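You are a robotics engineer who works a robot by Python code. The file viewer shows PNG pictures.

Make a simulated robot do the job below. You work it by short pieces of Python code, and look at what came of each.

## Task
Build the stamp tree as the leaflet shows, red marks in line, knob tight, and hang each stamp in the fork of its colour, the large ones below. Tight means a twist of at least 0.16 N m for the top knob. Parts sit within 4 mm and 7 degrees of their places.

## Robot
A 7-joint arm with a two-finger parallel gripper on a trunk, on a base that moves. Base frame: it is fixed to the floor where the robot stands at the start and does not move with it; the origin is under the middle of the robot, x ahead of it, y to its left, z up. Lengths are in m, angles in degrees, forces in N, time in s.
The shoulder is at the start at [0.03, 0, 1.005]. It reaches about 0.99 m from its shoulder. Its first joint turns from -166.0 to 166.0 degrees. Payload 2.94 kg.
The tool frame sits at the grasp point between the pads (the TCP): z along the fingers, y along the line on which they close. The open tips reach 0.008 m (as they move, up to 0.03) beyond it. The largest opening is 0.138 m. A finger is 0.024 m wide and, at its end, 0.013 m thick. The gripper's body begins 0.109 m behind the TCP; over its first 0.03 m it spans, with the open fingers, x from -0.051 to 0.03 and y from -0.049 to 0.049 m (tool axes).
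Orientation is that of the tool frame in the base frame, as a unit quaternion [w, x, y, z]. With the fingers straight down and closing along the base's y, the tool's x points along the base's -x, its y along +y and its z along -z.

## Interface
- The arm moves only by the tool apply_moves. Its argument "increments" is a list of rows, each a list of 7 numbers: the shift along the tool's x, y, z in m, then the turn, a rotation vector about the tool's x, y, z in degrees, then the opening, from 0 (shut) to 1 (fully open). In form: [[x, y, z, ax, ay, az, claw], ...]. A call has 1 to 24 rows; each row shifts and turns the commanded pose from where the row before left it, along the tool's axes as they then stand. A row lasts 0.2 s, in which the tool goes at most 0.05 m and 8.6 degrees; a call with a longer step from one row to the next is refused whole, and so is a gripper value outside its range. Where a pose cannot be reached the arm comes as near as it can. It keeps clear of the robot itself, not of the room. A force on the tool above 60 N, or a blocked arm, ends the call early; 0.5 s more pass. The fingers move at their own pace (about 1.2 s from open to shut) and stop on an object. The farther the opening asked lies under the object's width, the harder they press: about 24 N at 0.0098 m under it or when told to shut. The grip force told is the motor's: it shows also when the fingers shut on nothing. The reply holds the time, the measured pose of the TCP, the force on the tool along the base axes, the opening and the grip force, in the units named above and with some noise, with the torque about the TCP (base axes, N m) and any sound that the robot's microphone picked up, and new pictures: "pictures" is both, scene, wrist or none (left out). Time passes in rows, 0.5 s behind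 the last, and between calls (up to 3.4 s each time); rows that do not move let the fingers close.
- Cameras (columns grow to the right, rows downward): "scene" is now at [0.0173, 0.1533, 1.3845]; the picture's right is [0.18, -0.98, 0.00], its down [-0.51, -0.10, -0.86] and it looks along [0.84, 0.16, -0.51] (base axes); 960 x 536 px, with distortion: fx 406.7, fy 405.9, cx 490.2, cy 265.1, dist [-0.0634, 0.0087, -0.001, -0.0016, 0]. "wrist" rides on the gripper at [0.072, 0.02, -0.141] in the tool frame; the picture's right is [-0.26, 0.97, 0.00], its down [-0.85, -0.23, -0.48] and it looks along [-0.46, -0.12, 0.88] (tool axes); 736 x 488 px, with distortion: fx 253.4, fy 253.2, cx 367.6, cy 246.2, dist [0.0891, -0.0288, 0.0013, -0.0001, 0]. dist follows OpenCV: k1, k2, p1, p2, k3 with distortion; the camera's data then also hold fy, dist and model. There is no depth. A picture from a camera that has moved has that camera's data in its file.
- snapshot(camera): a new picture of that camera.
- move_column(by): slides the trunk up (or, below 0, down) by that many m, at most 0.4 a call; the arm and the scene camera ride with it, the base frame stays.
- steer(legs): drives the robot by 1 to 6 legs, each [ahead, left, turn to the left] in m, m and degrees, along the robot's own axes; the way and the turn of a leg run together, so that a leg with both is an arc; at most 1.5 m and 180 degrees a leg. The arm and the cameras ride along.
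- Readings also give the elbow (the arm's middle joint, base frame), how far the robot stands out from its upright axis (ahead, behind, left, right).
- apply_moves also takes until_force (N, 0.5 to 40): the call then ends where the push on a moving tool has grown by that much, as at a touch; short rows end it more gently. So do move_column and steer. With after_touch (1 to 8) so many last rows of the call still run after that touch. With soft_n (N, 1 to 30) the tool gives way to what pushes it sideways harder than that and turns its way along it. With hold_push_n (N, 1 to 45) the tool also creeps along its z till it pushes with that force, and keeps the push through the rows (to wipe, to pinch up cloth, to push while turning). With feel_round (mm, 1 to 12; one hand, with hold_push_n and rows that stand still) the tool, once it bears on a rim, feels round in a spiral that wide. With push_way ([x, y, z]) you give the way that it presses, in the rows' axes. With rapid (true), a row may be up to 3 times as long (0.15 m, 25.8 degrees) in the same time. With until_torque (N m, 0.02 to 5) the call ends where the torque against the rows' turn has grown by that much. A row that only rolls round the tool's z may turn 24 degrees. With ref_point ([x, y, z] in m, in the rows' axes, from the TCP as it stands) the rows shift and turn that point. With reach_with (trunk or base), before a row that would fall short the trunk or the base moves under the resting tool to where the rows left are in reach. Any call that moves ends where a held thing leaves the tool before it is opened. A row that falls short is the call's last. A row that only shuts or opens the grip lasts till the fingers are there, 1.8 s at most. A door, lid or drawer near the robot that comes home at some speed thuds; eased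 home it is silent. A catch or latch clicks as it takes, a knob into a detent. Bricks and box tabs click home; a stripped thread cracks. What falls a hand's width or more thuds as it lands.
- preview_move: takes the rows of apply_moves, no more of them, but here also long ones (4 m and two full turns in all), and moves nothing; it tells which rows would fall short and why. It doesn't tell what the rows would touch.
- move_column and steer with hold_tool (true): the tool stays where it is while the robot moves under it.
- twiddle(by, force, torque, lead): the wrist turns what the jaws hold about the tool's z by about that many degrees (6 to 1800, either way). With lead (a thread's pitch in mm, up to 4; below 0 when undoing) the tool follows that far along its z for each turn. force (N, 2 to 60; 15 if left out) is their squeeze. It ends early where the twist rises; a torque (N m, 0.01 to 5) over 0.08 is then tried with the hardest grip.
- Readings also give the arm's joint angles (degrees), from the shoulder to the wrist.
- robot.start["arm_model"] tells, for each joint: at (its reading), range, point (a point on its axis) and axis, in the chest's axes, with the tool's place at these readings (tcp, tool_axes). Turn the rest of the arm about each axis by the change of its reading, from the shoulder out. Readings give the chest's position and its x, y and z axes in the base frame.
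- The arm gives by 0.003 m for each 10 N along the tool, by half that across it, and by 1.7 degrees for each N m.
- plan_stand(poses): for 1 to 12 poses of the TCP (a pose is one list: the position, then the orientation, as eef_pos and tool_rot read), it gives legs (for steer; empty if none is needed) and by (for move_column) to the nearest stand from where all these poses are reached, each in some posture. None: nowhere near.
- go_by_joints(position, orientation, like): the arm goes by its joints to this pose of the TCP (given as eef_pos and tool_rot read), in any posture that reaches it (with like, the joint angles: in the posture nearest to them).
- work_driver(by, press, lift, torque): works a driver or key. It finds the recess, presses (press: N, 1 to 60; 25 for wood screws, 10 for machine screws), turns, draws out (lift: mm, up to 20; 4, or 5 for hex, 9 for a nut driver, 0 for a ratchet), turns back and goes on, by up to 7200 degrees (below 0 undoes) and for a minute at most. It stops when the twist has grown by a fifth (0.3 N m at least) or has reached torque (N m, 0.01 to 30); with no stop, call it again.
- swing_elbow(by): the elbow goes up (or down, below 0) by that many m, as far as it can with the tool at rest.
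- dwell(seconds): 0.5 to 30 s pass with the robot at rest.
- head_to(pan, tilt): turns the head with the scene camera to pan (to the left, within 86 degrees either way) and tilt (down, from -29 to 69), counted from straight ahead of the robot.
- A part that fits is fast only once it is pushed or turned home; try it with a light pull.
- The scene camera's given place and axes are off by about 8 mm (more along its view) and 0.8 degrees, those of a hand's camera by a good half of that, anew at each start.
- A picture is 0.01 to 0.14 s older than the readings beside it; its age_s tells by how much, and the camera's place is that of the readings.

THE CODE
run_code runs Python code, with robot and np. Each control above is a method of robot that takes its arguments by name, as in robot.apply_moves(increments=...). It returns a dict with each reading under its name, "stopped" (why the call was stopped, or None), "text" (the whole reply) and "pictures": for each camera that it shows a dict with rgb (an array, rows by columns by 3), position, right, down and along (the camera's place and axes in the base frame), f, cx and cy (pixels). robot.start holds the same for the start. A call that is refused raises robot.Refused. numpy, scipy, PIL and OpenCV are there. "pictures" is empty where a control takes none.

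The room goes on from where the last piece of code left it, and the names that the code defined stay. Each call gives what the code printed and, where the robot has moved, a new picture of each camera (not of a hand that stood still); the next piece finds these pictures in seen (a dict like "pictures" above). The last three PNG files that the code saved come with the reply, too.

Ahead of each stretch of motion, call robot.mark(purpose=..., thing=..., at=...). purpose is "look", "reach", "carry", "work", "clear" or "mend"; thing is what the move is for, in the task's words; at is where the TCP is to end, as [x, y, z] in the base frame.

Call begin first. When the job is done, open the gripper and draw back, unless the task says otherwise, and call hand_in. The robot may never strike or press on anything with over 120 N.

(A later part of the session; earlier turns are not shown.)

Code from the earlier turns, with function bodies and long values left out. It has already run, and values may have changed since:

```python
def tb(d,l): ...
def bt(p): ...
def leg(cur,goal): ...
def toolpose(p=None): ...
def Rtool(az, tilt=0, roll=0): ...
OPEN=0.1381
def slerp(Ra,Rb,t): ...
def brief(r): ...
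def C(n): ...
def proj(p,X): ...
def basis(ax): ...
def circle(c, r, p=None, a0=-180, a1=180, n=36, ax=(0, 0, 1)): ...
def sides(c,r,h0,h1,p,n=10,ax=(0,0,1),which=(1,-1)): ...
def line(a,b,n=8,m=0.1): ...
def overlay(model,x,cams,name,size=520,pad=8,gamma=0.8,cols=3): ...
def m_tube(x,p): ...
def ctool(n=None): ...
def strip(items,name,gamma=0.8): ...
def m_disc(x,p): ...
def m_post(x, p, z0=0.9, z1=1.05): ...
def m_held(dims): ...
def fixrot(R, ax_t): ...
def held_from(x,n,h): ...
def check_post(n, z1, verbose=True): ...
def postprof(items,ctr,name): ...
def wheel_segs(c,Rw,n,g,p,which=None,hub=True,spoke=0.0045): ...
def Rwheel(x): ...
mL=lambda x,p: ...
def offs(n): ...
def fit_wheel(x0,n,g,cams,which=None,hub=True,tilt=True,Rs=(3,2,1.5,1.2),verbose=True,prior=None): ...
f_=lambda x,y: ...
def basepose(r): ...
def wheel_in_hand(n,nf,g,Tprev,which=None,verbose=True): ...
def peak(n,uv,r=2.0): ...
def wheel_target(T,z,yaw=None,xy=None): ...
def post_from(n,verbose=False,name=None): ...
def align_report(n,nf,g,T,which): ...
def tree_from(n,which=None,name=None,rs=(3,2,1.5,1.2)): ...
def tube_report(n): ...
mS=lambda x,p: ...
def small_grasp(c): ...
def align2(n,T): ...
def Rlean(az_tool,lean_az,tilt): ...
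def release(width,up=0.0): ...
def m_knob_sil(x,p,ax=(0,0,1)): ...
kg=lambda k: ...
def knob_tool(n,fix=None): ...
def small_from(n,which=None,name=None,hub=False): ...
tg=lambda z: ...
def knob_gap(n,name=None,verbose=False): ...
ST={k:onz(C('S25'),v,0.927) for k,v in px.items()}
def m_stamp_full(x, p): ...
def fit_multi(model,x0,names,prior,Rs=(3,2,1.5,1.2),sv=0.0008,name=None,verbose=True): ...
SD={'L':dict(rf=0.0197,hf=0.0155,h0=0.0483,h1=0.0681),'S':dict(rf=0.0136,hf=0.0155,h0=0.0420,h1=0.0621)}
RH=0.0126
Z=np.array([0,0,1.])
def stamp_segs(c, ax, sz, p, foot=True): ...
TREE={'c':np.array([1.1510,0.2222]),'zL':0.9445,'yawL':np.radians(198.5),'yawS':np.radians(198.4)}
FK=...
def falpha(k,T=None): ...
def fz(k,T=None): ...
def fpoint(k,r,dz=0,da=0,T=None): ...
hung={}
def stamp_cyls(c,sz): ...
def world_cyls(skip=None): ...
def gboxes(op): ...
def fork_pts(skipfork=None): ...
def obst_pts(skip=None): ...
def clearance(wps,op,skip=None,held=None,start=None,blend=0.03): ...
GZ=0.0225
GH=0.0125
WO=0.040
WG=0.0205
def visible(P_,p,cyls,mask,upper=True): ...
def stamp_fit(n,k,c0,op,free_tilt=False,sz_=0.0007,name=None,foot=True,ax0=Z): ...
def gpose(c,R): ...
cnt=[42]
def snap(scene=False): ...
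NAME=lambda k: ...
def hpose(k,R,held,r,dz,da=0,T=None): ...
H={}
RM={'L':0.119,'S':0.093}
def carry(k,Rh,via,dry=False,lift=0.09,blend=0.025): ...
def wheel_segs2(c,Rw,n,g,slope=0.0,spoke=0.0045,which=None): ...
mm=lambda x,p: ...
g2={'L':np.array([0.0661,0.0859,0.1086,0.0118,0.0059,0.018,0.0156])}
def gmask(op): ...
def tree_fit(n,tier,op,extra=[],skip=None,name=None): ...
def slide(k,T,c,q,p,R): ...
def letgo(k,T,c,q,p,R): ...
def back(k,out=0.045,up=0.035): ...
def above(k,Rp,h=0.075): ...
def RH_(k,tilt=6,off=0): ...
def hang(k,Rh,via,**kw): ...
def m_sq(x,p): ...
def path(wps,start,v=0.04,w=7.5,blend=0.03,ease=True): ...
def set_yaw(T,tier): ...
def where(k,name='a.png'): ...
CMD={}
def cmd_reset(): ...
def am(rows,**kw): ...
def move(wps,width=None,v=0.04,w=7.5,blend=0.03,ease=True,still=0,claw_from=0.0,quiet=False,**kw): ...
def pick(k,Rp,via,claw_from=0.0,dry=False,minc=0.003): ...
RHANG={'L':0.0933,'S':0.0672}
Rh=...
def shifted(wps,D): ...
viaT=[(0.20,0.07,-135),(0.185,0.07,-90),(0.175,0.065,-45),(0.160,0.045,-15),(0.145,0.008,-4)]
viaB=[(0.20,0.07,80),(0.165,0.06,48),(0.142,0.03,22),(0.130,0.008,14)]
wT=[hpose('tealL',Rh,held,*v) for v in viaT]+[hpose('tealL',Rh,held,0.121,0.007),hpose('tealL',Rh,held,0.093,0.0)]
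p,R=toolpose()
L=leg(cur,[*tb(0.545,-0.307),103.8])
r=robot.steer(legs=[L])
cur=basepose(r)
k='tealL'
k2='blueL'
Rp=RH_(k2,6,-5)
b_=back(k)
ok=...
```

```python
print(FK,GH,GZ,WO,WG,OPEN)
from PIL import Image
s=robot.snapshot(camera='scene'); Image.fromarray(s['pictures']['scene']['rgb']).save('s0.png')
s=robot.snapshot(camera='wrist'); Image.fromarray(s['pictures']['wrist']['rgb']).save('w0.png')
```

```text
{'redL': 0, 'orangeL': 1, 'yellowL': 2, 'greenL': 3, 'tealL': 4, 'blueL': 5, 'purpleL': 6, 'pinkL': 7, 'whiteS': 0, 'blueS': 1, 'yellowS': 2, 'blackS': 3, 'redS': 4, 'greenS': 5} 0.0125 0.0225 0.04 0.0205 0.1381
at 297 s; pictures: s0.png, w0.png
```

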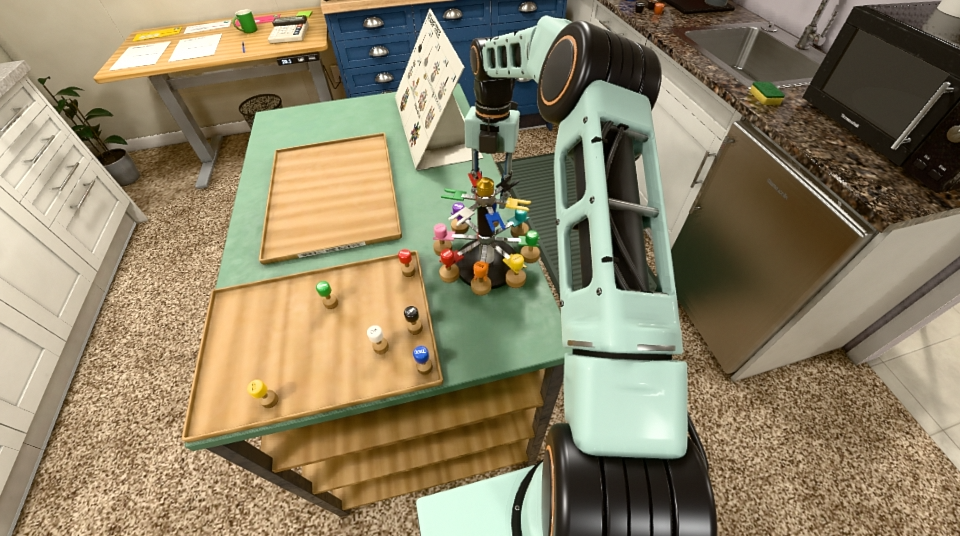

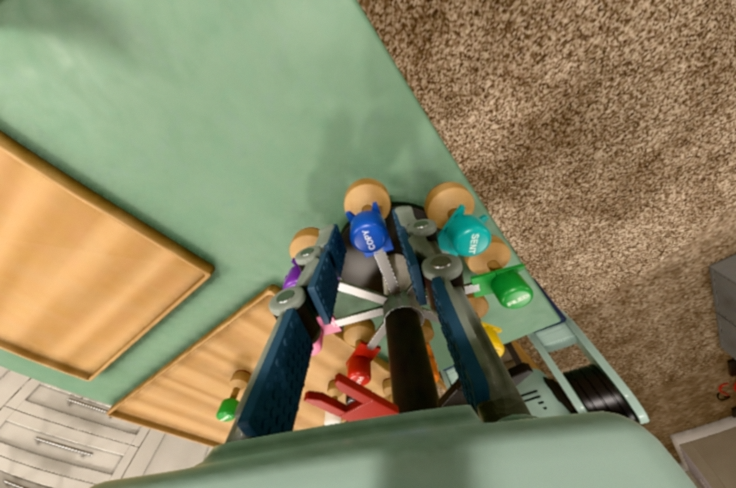

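```python
k='blackS'; Rp=RH_(k,0)
p,R=toolpose()
def around(r,al,z,R): return (np.r_[TREE['c']+r*np.array([np.cos(np.radians(al)),np.sin(np.radians(al))]),z],R)
for out,up in [(0.045,0.035),(0.03,0.045),(0.02,0.05)]:
    b=back('blueL',out,up)
    via=[b,around(0.15,120,1.07,Rtool(252,4)),around(0.19,175,1.09,Rtool(240,2)),above(k,Rp,0.10)]
    print(out,up); pick(k,Rp,via,dry=True)
    via=[b,(b[0]+[0,-0.01,0.13],Rtool(254,4)),around(0.05,200,1.16,Rtool(238,2)),above(k,Rp,0.13)]
    pick(k,Rp,via,dry=True)
```

```text
0.045 0.035
blackS reach: clear (np.float64(0.0066), 0.0, array([1.15 , 0.318, 0.964]), array([-0.008, -0.013,  0.022])) every row is in reach
blackS reach: clear (np.float64(0.0066), 0.0, array([1.15 , 0.318, 0.964]), array([-0.008, -0.013,  0.022])) every row is in reach
0.03 0.045
blackS reach: clear (np.float64(0.0065), 0.0, array([1.15 , 0.318, 0.964]), array([-0.006, -0.014,  0.024])) every row is in reach
blackS reach: clear (np.float64(0.0065), 0.0, array([1.15 , 0.318, 0.964]), array([-0.006, -0.014,  0.024])) every row is in reach
0.02 0.05
blackS reach: clear (np.float64(0.0063), 0.0, array([1.15 , 0.318, 0.964]), array([-0.004, -0.014,  0.024])) every row is in reach
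blackS reach: clear (np.float64(0.0063), 0.0, array([1.15 , 0.318, 0.964]), array([-0.004, -0.014,  0.024])) every row is in reach
at 297 s; pictures: scene, wrist
```

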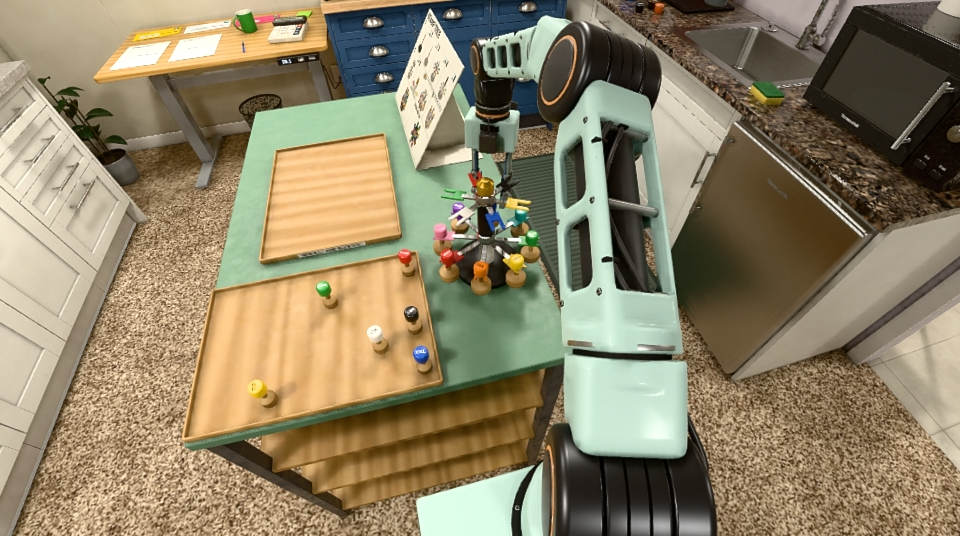

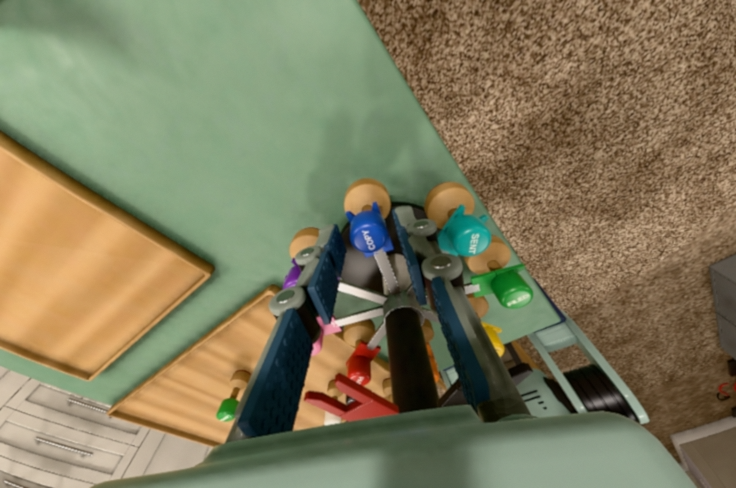

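```python
b=back('blueL',0.04,0.04)
via=[b,around(0.145,120,1.06,Rtool(252,4)),around(0.165,175,1.07,Rtool(240,2)),above(k,Rp,0.085)]
cl=clearance(via[1:]+[above(k,Rp,0.04)],0.04,start=b); print(cl)
if cl[0][0]>0.015:
    ok=pick(k,Rp,via); print(ok)
```

```text
[(np.float64(0.0151), 0.34, array([1.074, 0.254, 1.048]), array([-0.018,  0.053,  0.018])), (9, None)]
blackS reach: clear (np.float64(0.0066), 0.0, array([1.15 , 0.318, 0.964]), array([-0.007, -0.013,  0.023])) every row is in reach
      (16 rows, off command (array([-0.9, -0.4,  1.5]), array([-0.1 ,  0.25, -0.3 ])))
   stamp seen d mm [ 2.6  0.  -0.5] hand err [-0.9 -0.4  1.5]
   grip None 0.0258 8.9 [1.0, 0.1, 0.1] [-4.5, 32.8, 18.6, 117.3, -18.9, 32.9, -85.9] (array([-0.6, -0.1,  0.2]), array([-0.18, -0.07,  0.09]))
   in hand mm [-0.  -0.6 35.3] tilt deg [-0.6 -0.2]
True
at 302 s; pictures: scene, wrist, a.png, b.png
```

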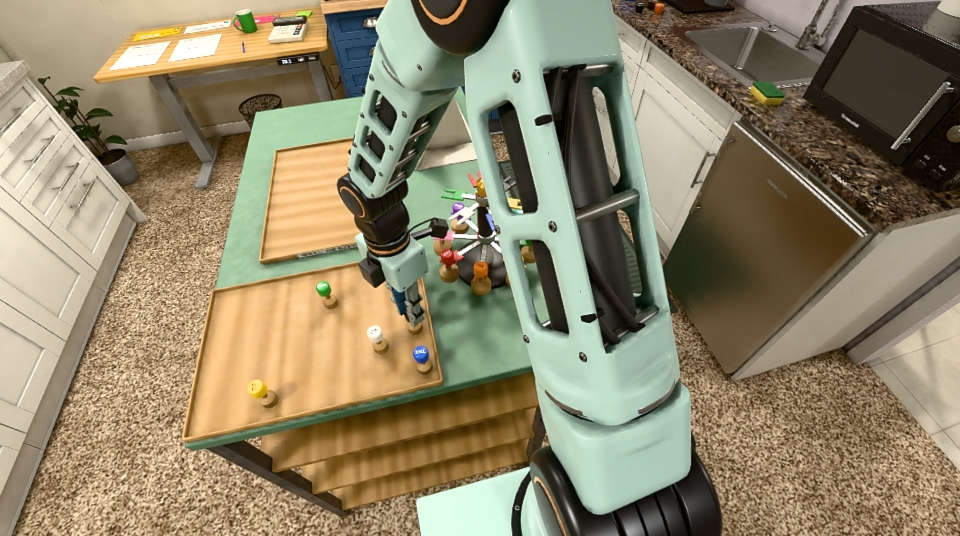

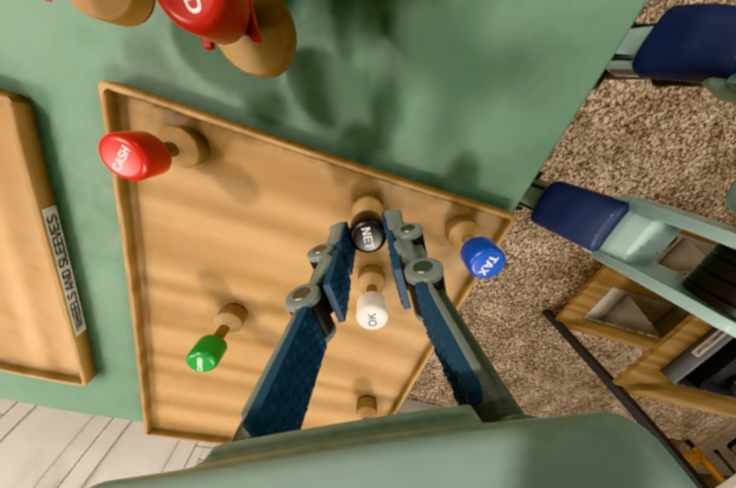

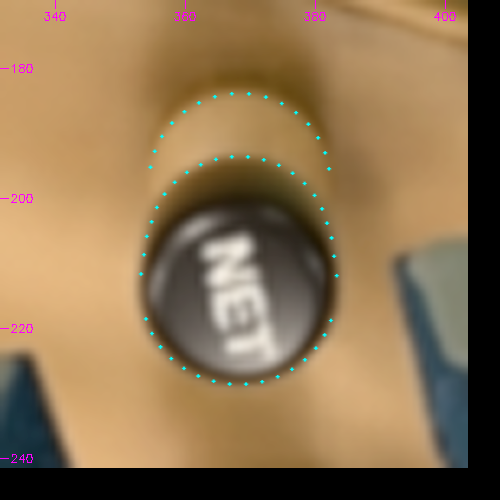

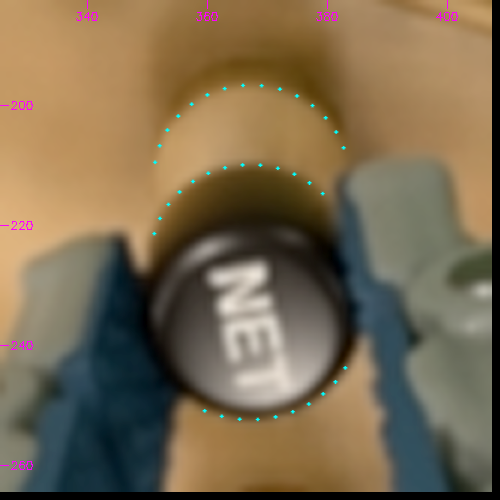

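```python
print(SD,g2)
RM['S']=0.096
via=[(0.15,0.065,-172),(0.05,0.085,-90),(0.112,0.07,-4),(0.112,0.008,0)]
carry(k,Rp,via,lift=0.11,dry=True)
```

```text
{'L': {'rf': 0.0197, 'hf': 0.0155, 'h0': 0.0483, 'h1': 0.0681}, 'S': {'rf': 0.0136, 'hf': 0.0155, 'h0': 0.042, 'h1': 0.0621}} {'L': array([0.0661, 0.0859, 0.1086, 0.0118, 0.0059, 0.018 , 0.0156]), 'S': array([0.0401, 0.0599, 0.0826, 0.0118, 0.0059, 0.018 , 0.0156])}
blackS carry: clear hand (np.float64(0.0144), 0.99, array([1.2  , 0.289, 1.048]), array([-0.014, -0.012,  0.044])) stamp (np.float64(0.0106), 0.99, array([1.217, 0.273, 1.048])) every row is in reach
at 302 s; pictures: scene, wrist
```

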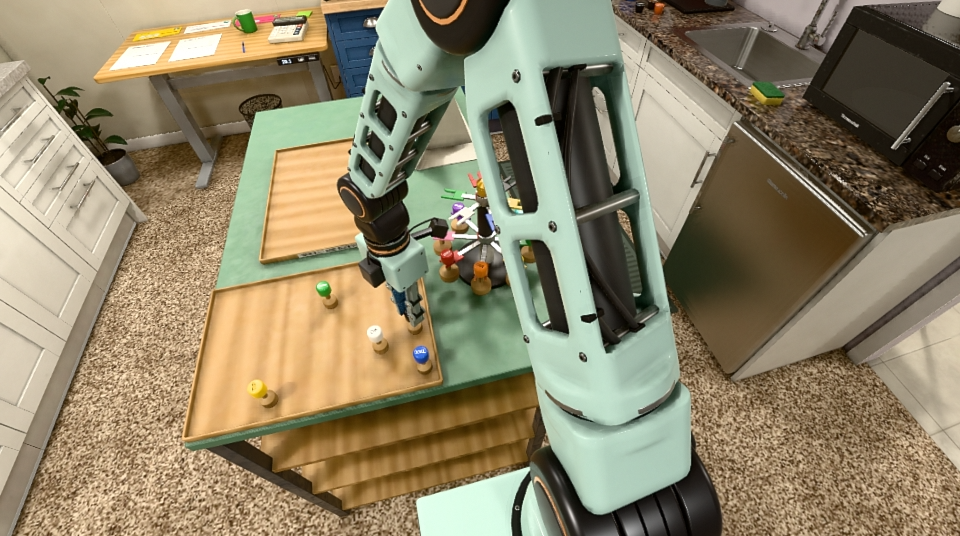

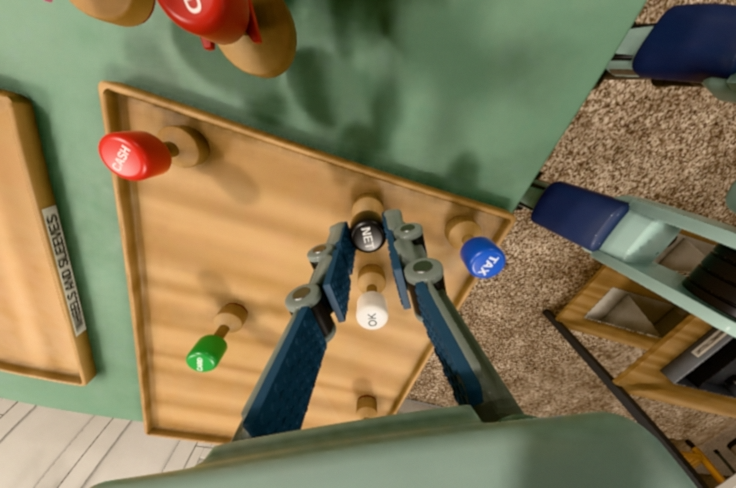

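```python
def cl_via(k,Rh,via,lift,blend=0.025):
    p,R=toolpose(); held=H['c']
    wps=[(p+[0,0,lift],R)]+[v if isinstance(v[1],np.ndarray) else hpose(k,Rh,held,*v) for v in via]
    return clearance(wps,0.025,k,(held,k[-1]),blend=blend)
via=[(0.15,0.07,-172),(0.05,0.09,-90),(0.116,0.075,-3),(0.114,0.008,0)]
c_=cl_via(k,Rp,via,0.11); print(c_)
if c_[1][0]>0.014 and c_[0][0]>0.014:
    ok=carry(k,Rp,via,lift=0.11)
    if ok: w=where(k)
```

```text
[(np.float64(0.025), 0.99, array([1.2  , 0.289, 1.048]), array([-0.032, -0.012,  0.045])), (np.float64(0.0171), 0.68, array([1.165, 0.215, 1.094]))]
blackS carry: clear hand (np.float64(0.0144), 0.99, array([1.2  , 0.289, 1.048]), array([-0.014, -0.012,  0.044])) stamp (np.float64(0.0106), 0.99, array([1.217, 0.273, 1.048])) every row is in reach
      (19 rows, off command (array([-0.3, -1.6, -0.3]), array([-0.04, -0.02,  0.04])))
    None [0.0, -1.0, 0.1] 0.0258 [19.6, 39.6, 14.0, 73.3, -9.5, 68.1, -127.1] hand err [ 2.5 -1.1 -1.2]
   tree seen: d mm [ 1.4 -0.8 -0.1] dyaw -0.05 pts 114
   stamp r,t,dz mm: seen [96.5 -1.   5.8] by grip [96.6 -0.9  5.9] tilt [-0.5 -0.7]
at 306 s; pictures: scene, wrist, a.png, b.png
```

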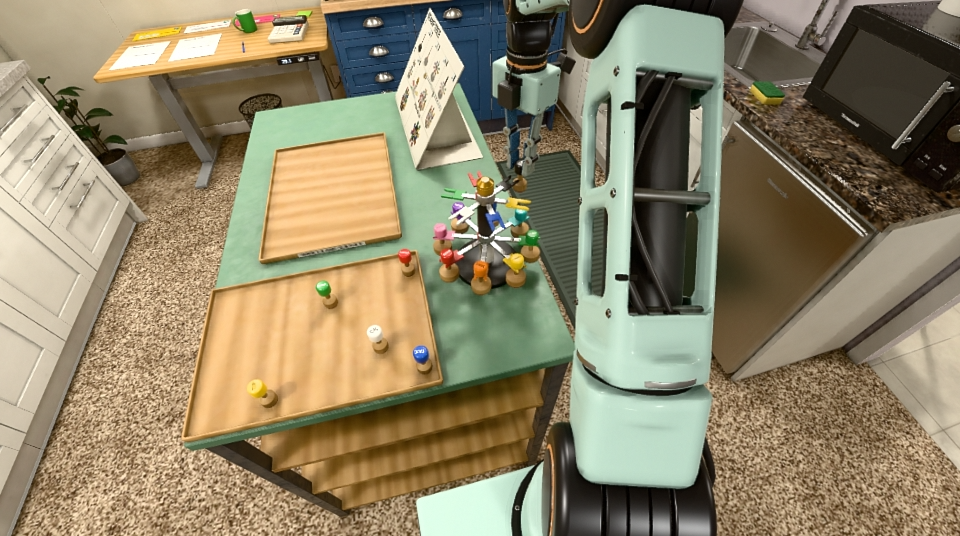

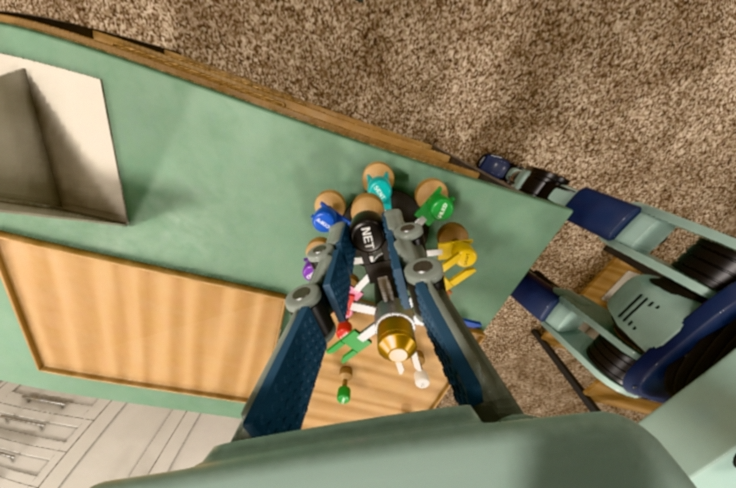

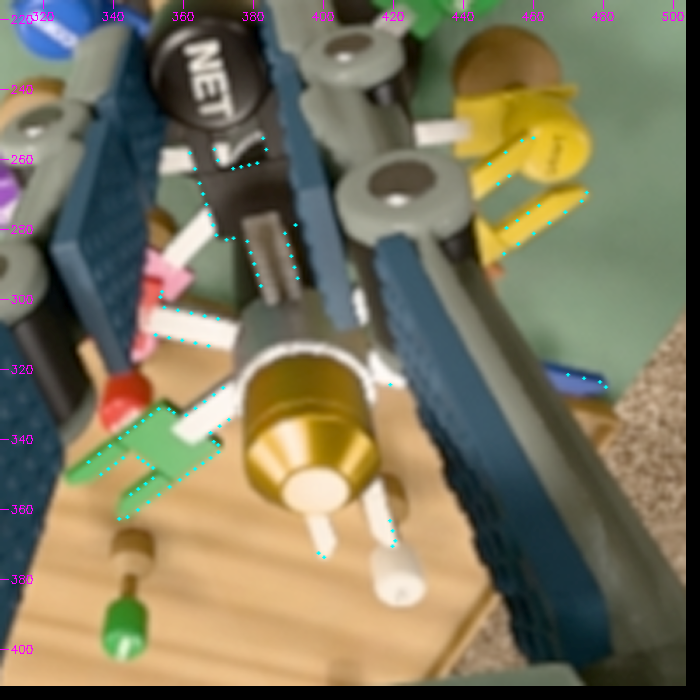

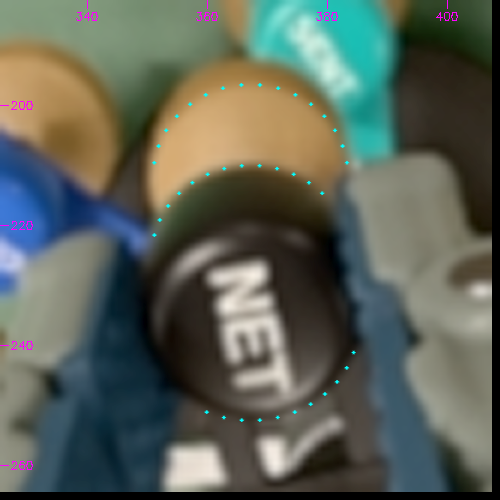

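```python
SD['S']['rf']=0.0148
w=where(k)
ok=slide(k,*w); print(ok)
w=where(k)
```

```text
tree seen: d mm [ 1.4 -0.8 -0.1] dyaw -0.05 pts 114
   stamp r,t,dz mm: seen [96.8 -1.1  5.4] by grip [96.6 -1.   5.9] tilt [-4.7 -1.5]
      (7 rows, off command (array([ 0.5, -0.2, -0.8]), array([ 0.02,  0.07, -0.09])))
   slide None [0.6, 0.1, 0.8] [0.0, 0.01, 0.01]
True
   tree seen: d mm [ 1.8 -0.1  0.4] dyaw -0.02 pts 110
   stamp r,t,dz mm: seen [68.4  1.3  0.9] by grip [68.6  0.3  1.2] tilt [0.8 2.4]
at 308 s; pictures: scene, wrist, a.png, b.png
```

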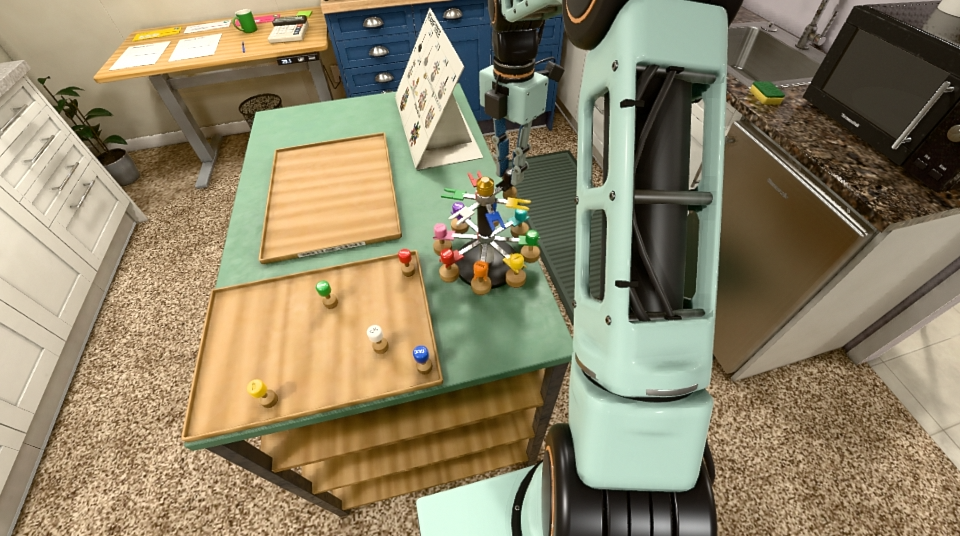

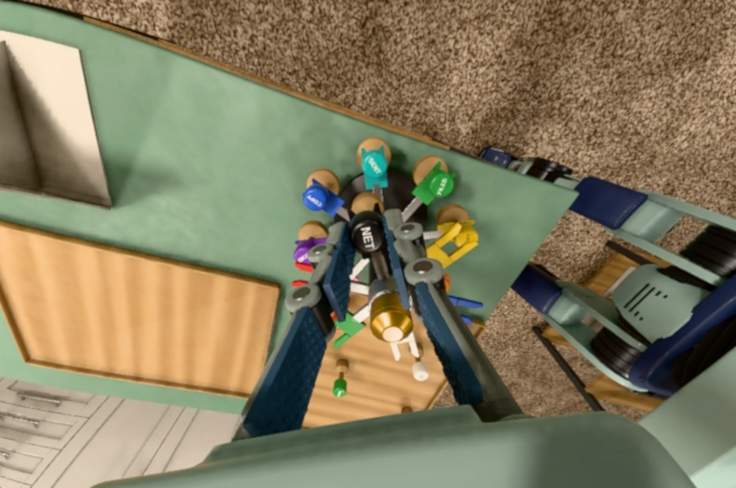

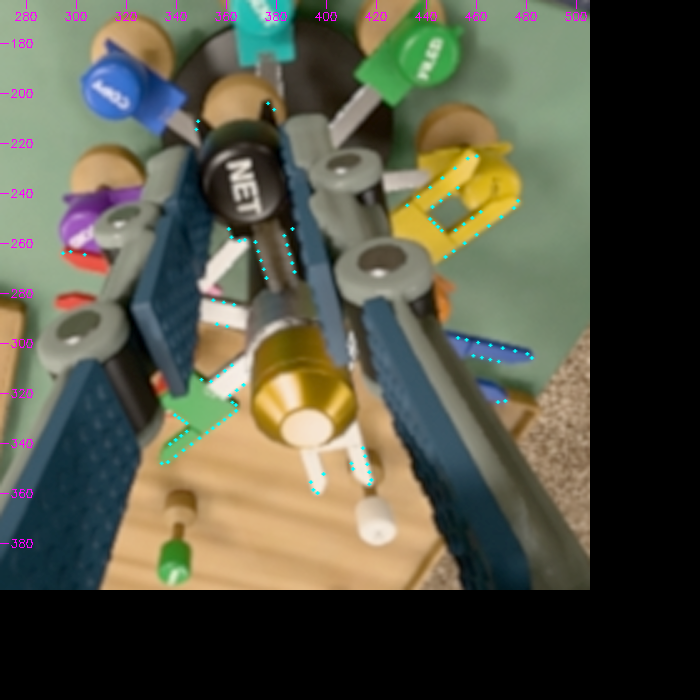

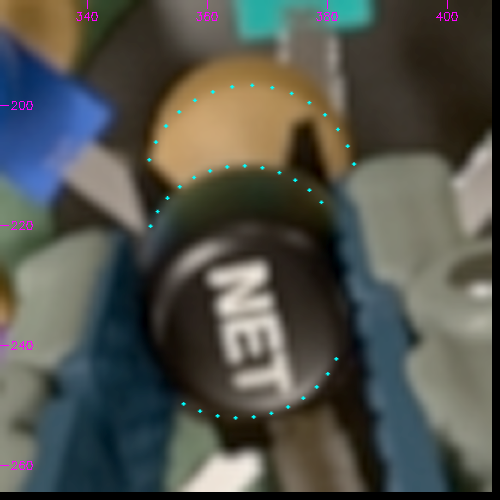

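```python
n='W%d'%cnt[0]; p_,R_=ctool(n); c0=p_+R_@H['c']
for rf in [0.0136,0.015,0.016]:
    SD['S']['rf']=rf
    sg=stamp_segs(c0,Z,'S',C(n),True); P0=np.concatenate([s_[0] for s_ in sg]); uv=proj(C(n),P0); print(rf,uv[:,1].min(),[ (len(s_[0])) for s_ in sg], proj(C(n),sg[-1][0])[:,0].min(),proj(C(n),sg[-1][0])[:,0].max())
```

```text
0.0136 196.91439002198325 [16, 6, 16, 16] 351.44816715748226 383.53999658809533
0.015 195.228801753374 [16, 6, 16, 16] 349.788602495431 385.2074748082356
0.016 194.0175149461816 [16, 6, 16, 16] 348.6017149566512 386.3999257335731
at 308 s; pictures: none, as the robot has not moved
```

```python
SD['S']['rf']=0.0138
def stamp_segs(c,ax,sz,p,foot=True):
    d=SD[sz]; ax=np.array(ax,float)/np.linalg.norm(ax); hh=d['h1']-d['h0']; c=np.array(c,float)
    out=[circle(c+0.0003*ax,RH-0.0003,p,-80,80,16,ax=ax),sides(c,RH,0.003,hh-0.003,p,3,ax=ax),circle(c+(hh-0.0008)*ax,RH-0.0004,p,100,260,16,ax=ax)]
    if foot:
        if sz=='S' and c[2]>0.95: out.append(circle(c-(d['h0']-0.001)*ax,d['rf']+0.0005,p,-70,70,16,ax=ax))
        else: out.append(circle(c-(d['h0']-d['hf'])*ax,d['rf'],p,-85,85,16,ax=ax))
    return out
w=where(k)
if abs(w[2][0]-RHANG['S'])<0.0017 and abs(w[2][1])<0.002:
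    ok=letgo(k,*w); print(ok)
```

```text
tree seen: d mm [ 1.8 -0.1  0.4] dyaw -0.01 pts 110
   stamp r,t,dz mm: seen [68.5  1.2  1. ] by grip [68.6  0.3  1.3] tilt [-2.1  2.2]
   tree seen: d mm [ 1.6 -0.2  0.3] dyaw -0.01 pts 94
   let go 0.0398 | hangs at r,t,dz [69.6  0.4  0. ] tilt [1.5 1.2] []
True
at 309 s; pictures: scene, wrist, a.png, b.png, c.png
```

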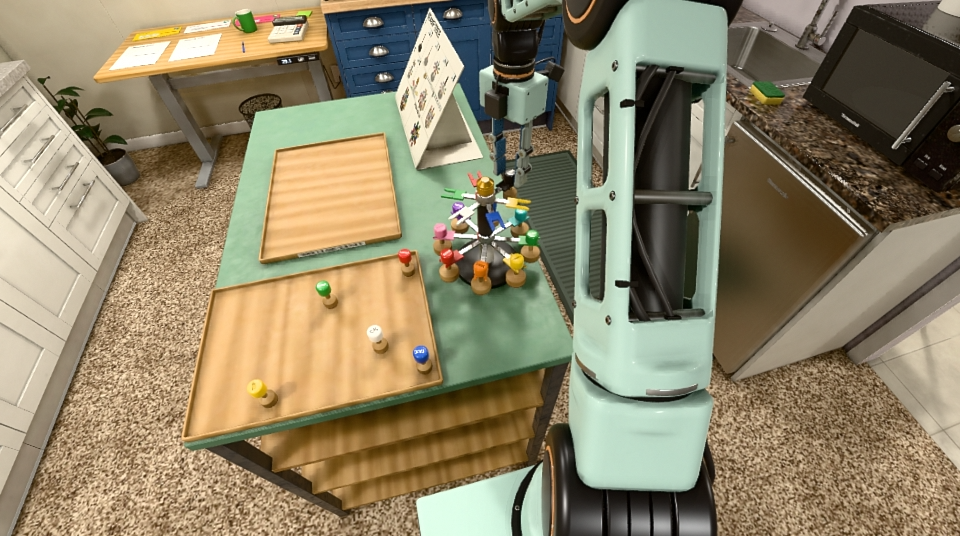

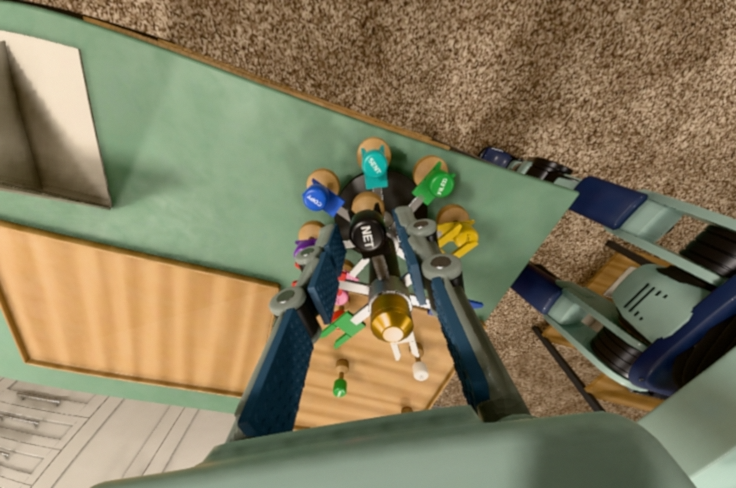

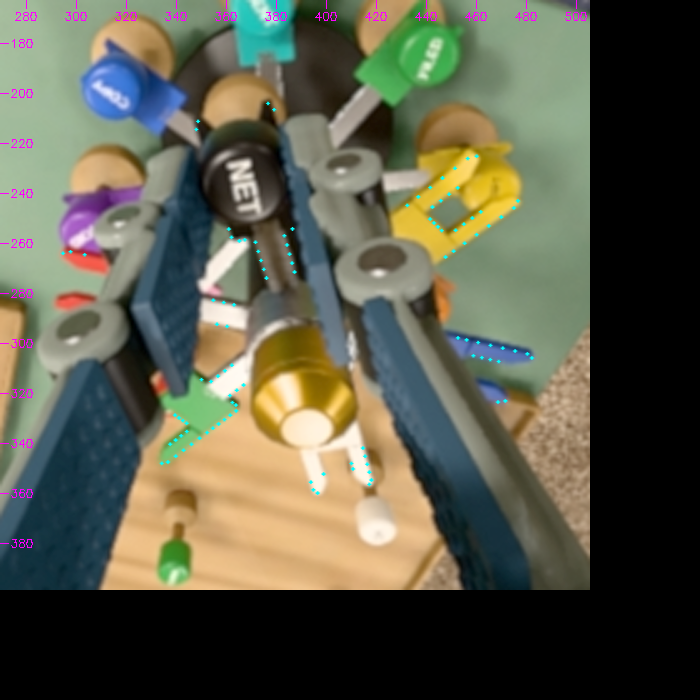

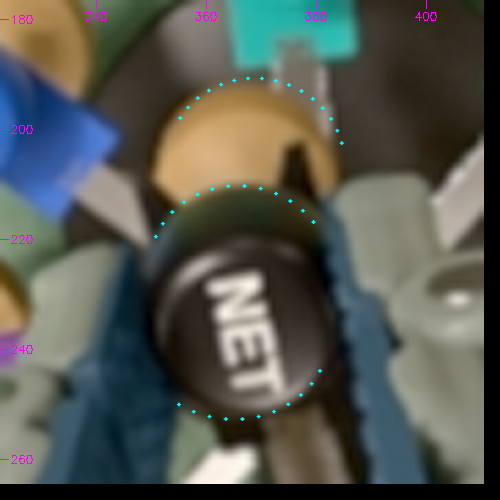

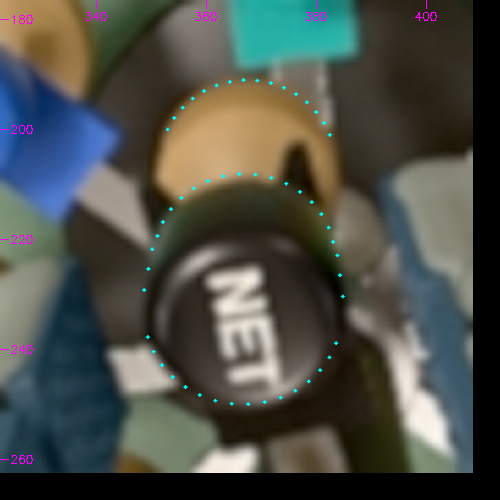

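```python
def reach_next(k0,k,Rp,h=0.10,zt=1.16,frac=0.35,dry=False,extra=None):
    p,R=toolpose(); b=back(k0,0.0,zt-p[2]-0.008); a=above(k,Rp,h)
    d=a[0][:2]-b[0][:2]; L=np.linalg.norm(d)
    # stay high until the hand has left the tree's outline
    ts=np.linspace(0,1,50); rr=np.linalg.norm(b[0][:2]+ts[:,None]*d-TREE['c'],axis=1); t=ts[np.where(rr<0.125)[0].max()]
    via=[b]+([(np.r_[b[0][:2]+t*d,zt-0.01],slerp(R,Rp,t))] if t*L>0.04 and t<0.9 else [])+[a]
    if extra: via=extra(via)
    print('  later part',clearance(via[1:]+[above(k,Rp,0.04)],0.04,start=b)[0])
    return pick(k,Rp,via,dry=dry)
k0=k; k='yellowS'; Rp=RH_(k,0)
reach_next(k0,k,Rp,dry=True)
```

```text
later part (np.float64(0.026), 0.99, array([ 0.769, -0.1  ,  0.928]), array([0.001, 0.013, 0.055]))
yellowS reach: clear (np.float64(0.006), 0.0, array([1.19, 0.28, 1.07]), array([-0.002, -0.014,  0.025])) every row is in reach
at 309 s; pictures: scene, wrist
```

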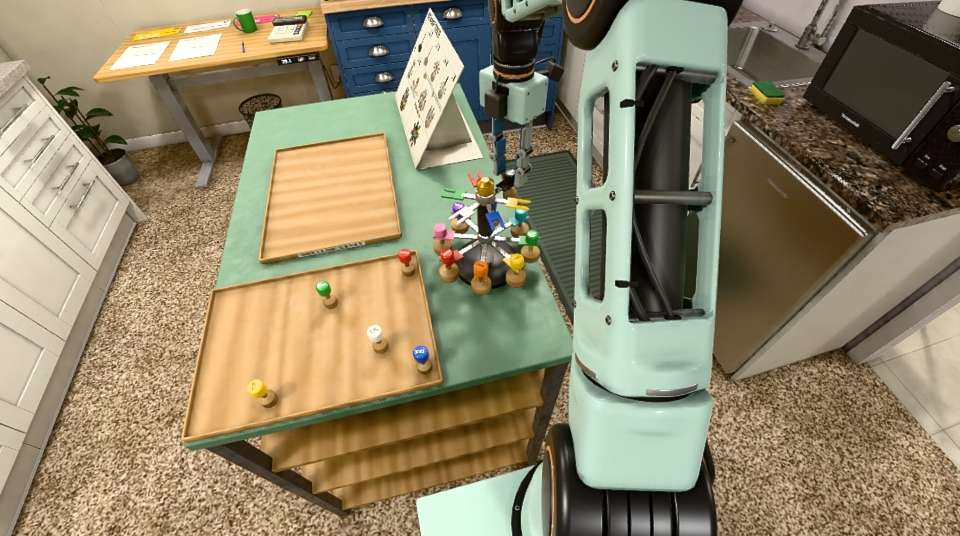

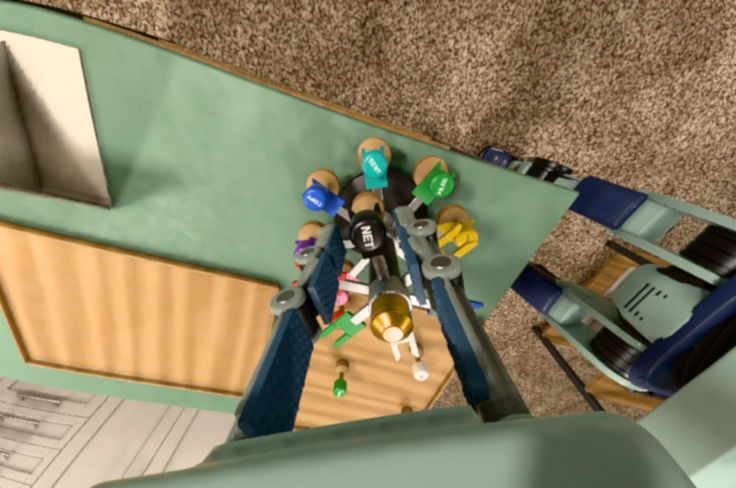

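```python
ok=reach_next(k0,k,Rp); print(ok)
if ok:
    via=[(0.16,0.02,-70),(0.125,0.01,-22),(0.116,0.008,-3)]
    print(cl_via(k,Rp,via,0.07)); carry(k,Rp,via,lift=0.07,dry=True)
```

```text
later part (np.float64(0.026), 0.99, array([ 0.769, -0.1  ,  0.928]), array([0.001, 0.013, 0.055]))
yellowS reach: clear (np.float64(0.006), 0.0, array([1.19, 0.28, 1.07]), array([-0.002, -0.014,  0.025])) every row is in reach
      (20 rows, off command (array([-1. ,  0. , -0.3]), array([ 0.18,  0.06, -0.01])))
   stamp seen d mm [-0.1 -0.5  0.4] hand err [-1.   0.  -0.3]
   grip None 0.0259 9.4 [-0.7, 0.5, 0.6] [-42.5, 42.3, 13.1, 96.7, -13.4, 42.5, 0.3] (array([ 0.4,  0.9, -0.7]), array([ 0.33,  0.18, -0.1 ]))
   in hand mm [-0.9 -0.2 34.2] tilt deg [0.5 0.7]
True
[(np.float64(0.0267), 0.99, array([1.234, 0.213, 1.048]), array([-0.035, -0.018,  0.044])), (np.float64(0.0236), 0.98, array([1.228, 0.191, 1.048]))]
yellowS carry: clear hand (np.float64(0.0135), 0.99, array([1.234, 0.213, 1.048]), array([-0.015, -0.012,  0.043])) stamp (np.float64(0.0106), 0.99, array([1.228, 0.191, 1.048])) every row is in reach
at 315 s; pictures: scene, wrist, a.png, b.png
```

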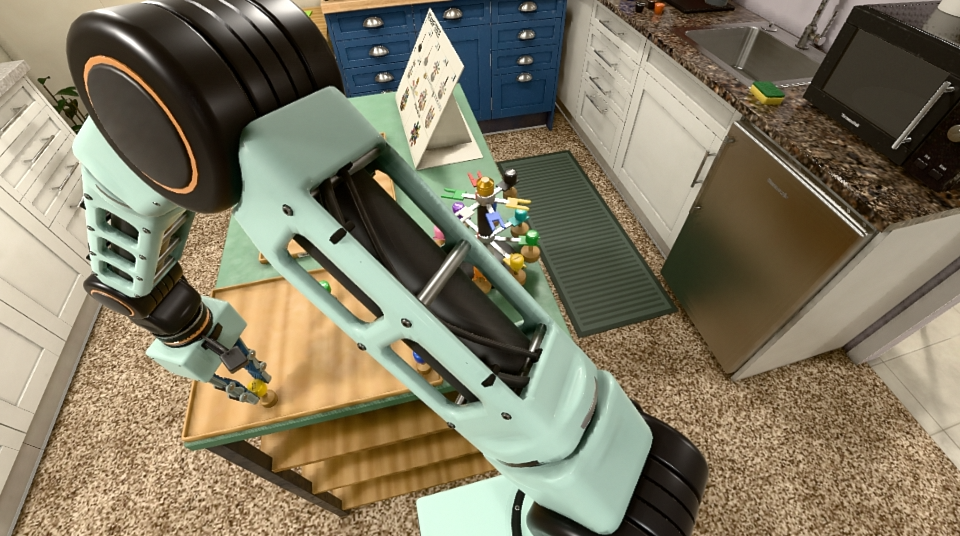

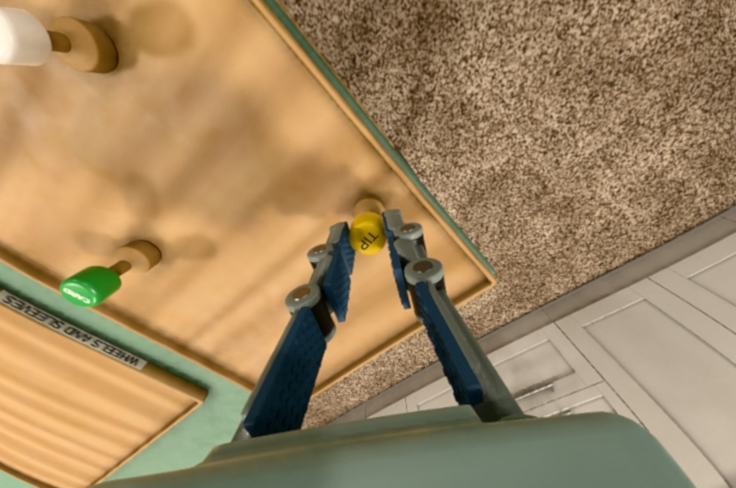

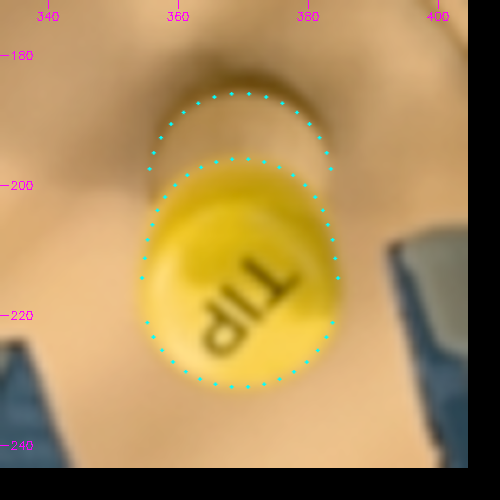

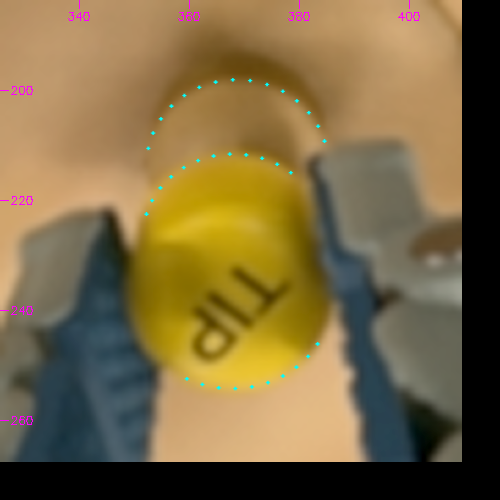

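```python
ok=hang(k,Rp,via,lift=0.07); print(ok)
```

```text
yellowS carry: clear hand (np.float64(0.0135), 0.99, array([1.234, 0.213, 1.048]), array([-0.015, -0.012,  0.043])) stamp (np.float64(0.0106), 0.99, array([1.228, 0.191, 1.048])) every row is in reach
      (22 rows, off command (array([-0. , -0.4, -0.9]), array([-0.09, -0.18, -0.04])))
    None [-0.2, -0.1, 0.2] 0.0259 [12.8, 24.9, -1.1, 96.8, 0.3, 58.3, -75.8] hand err [ 3.5 -1.7  0.4]
   tree seen: d mm [ 1.2 -1.5  0. ] dyaw 0.13 pts 128
   stamp r,t,dz mm: seen [98.1  0.2  7.6] by grip [98.4  0.1  7.4] tilt [0.9 1.1]
      (7 rows, off command (array([-1. ,  1.3, -0.7]), array([-0.05, -0.09, -0.02])))
   slide None [0.6, -0.3, -0.8] [0.02, 0.0, 0.01]
   tree seen: d mm [ 1.3 -0.9  0.8] dyaw 1.40 pts 116
   stamp r,t,dz mm: seen [66.5  0.1  0.4] by grip [66.7  0.2 -0.1] tilt [0.9 1. ]
   tree yaw now 197.20209958702014
   tree seen: d mm [ 1.4 -1.1  1. ] dyaw -0.03 pts 101
   let go 0.0399 | hangs at r,t,dz [67.2  1.   0.3] tilt [ 2.5 -0.1] []
True
at 323 s; pictures: scene, wrist, a.png, b.png, c.png
```

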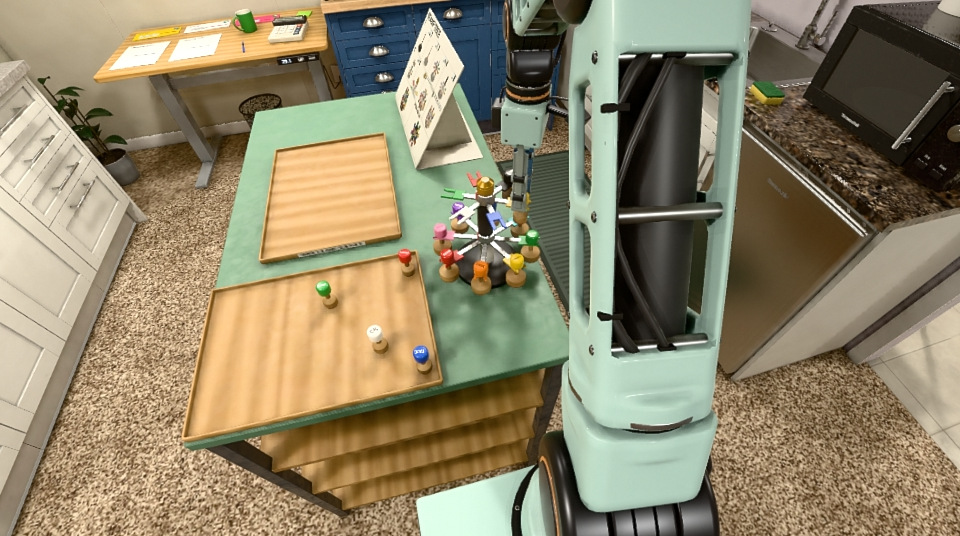

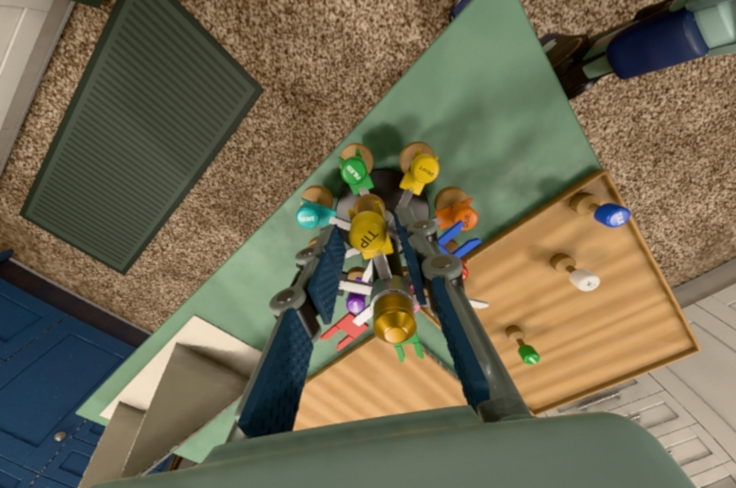

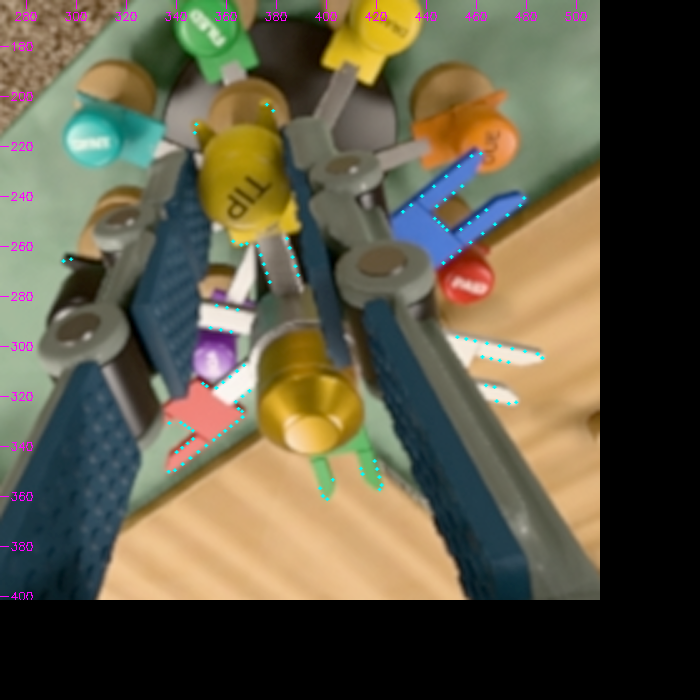

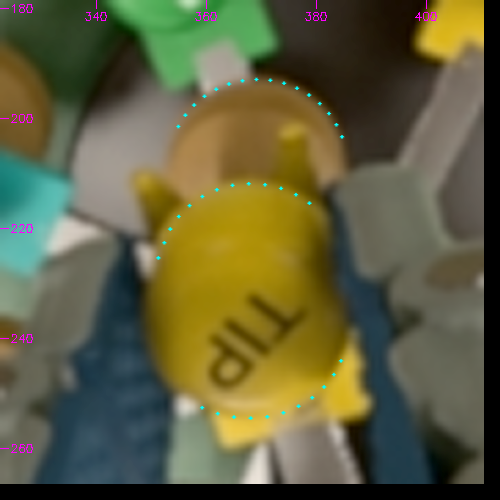

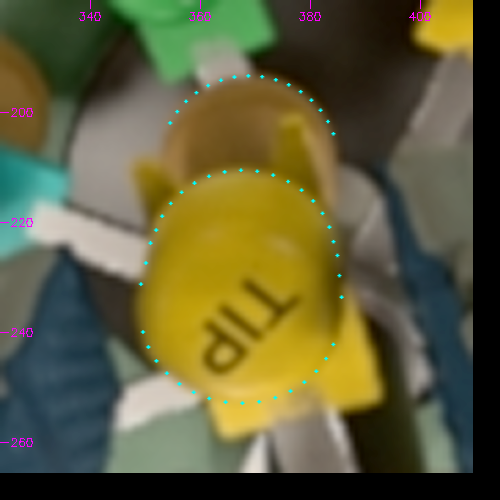

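```python
print(cnt[0])
for j in range(cnt[0]-2,cnt[0]+1):
    n='W%d'%j
    op=0.04 if j==cnt[0] else 0.0259
    for y0 in (195.8,197.2):
        sv=dict(TREE); TREE['yawL']=np.radians(y0)
        T=tree_fit(n,'L',op,[],None,'a.png' if (j==cnt[0] and y0>197) else None); print(n,'start',y0,'L yaw',np.degrees(T['yawL']).round(2))
        TREE.update(sv)
```

```text
96
   tree seen: d mm [ 1.1 -1.8  0.2] dyaw -0.19 pts 64
W94 start 195.8 L yaw 195.61
   tree seen: d mm [ 1.  -1.8  0.2] dyaw -0.48 pts 63
W94 start 197.2 L yaw 196.72
   tree seen: d mm [ 0.9 -0.8  0.2] dyaw -0.25 pts 82
W95 start 195.8 L yaw 195.55
   tree seen: d mm [ 0.8 -1.   0.1] dyaw -1.37 pts 84
W95 start 197.2 L yaw 195.83
   tree seen: d mm [ 0.9 -0.8  0.2] dyaw -0.25 pts 79
W96 start 195.8 L yaw 195.55
   tree seen: d mm [ 0.9 -0.9  0.2] dyaw -1.31 pts 76
W96 start 197.2 L yaw 195.89
at 323 s; pictures: a.png
```

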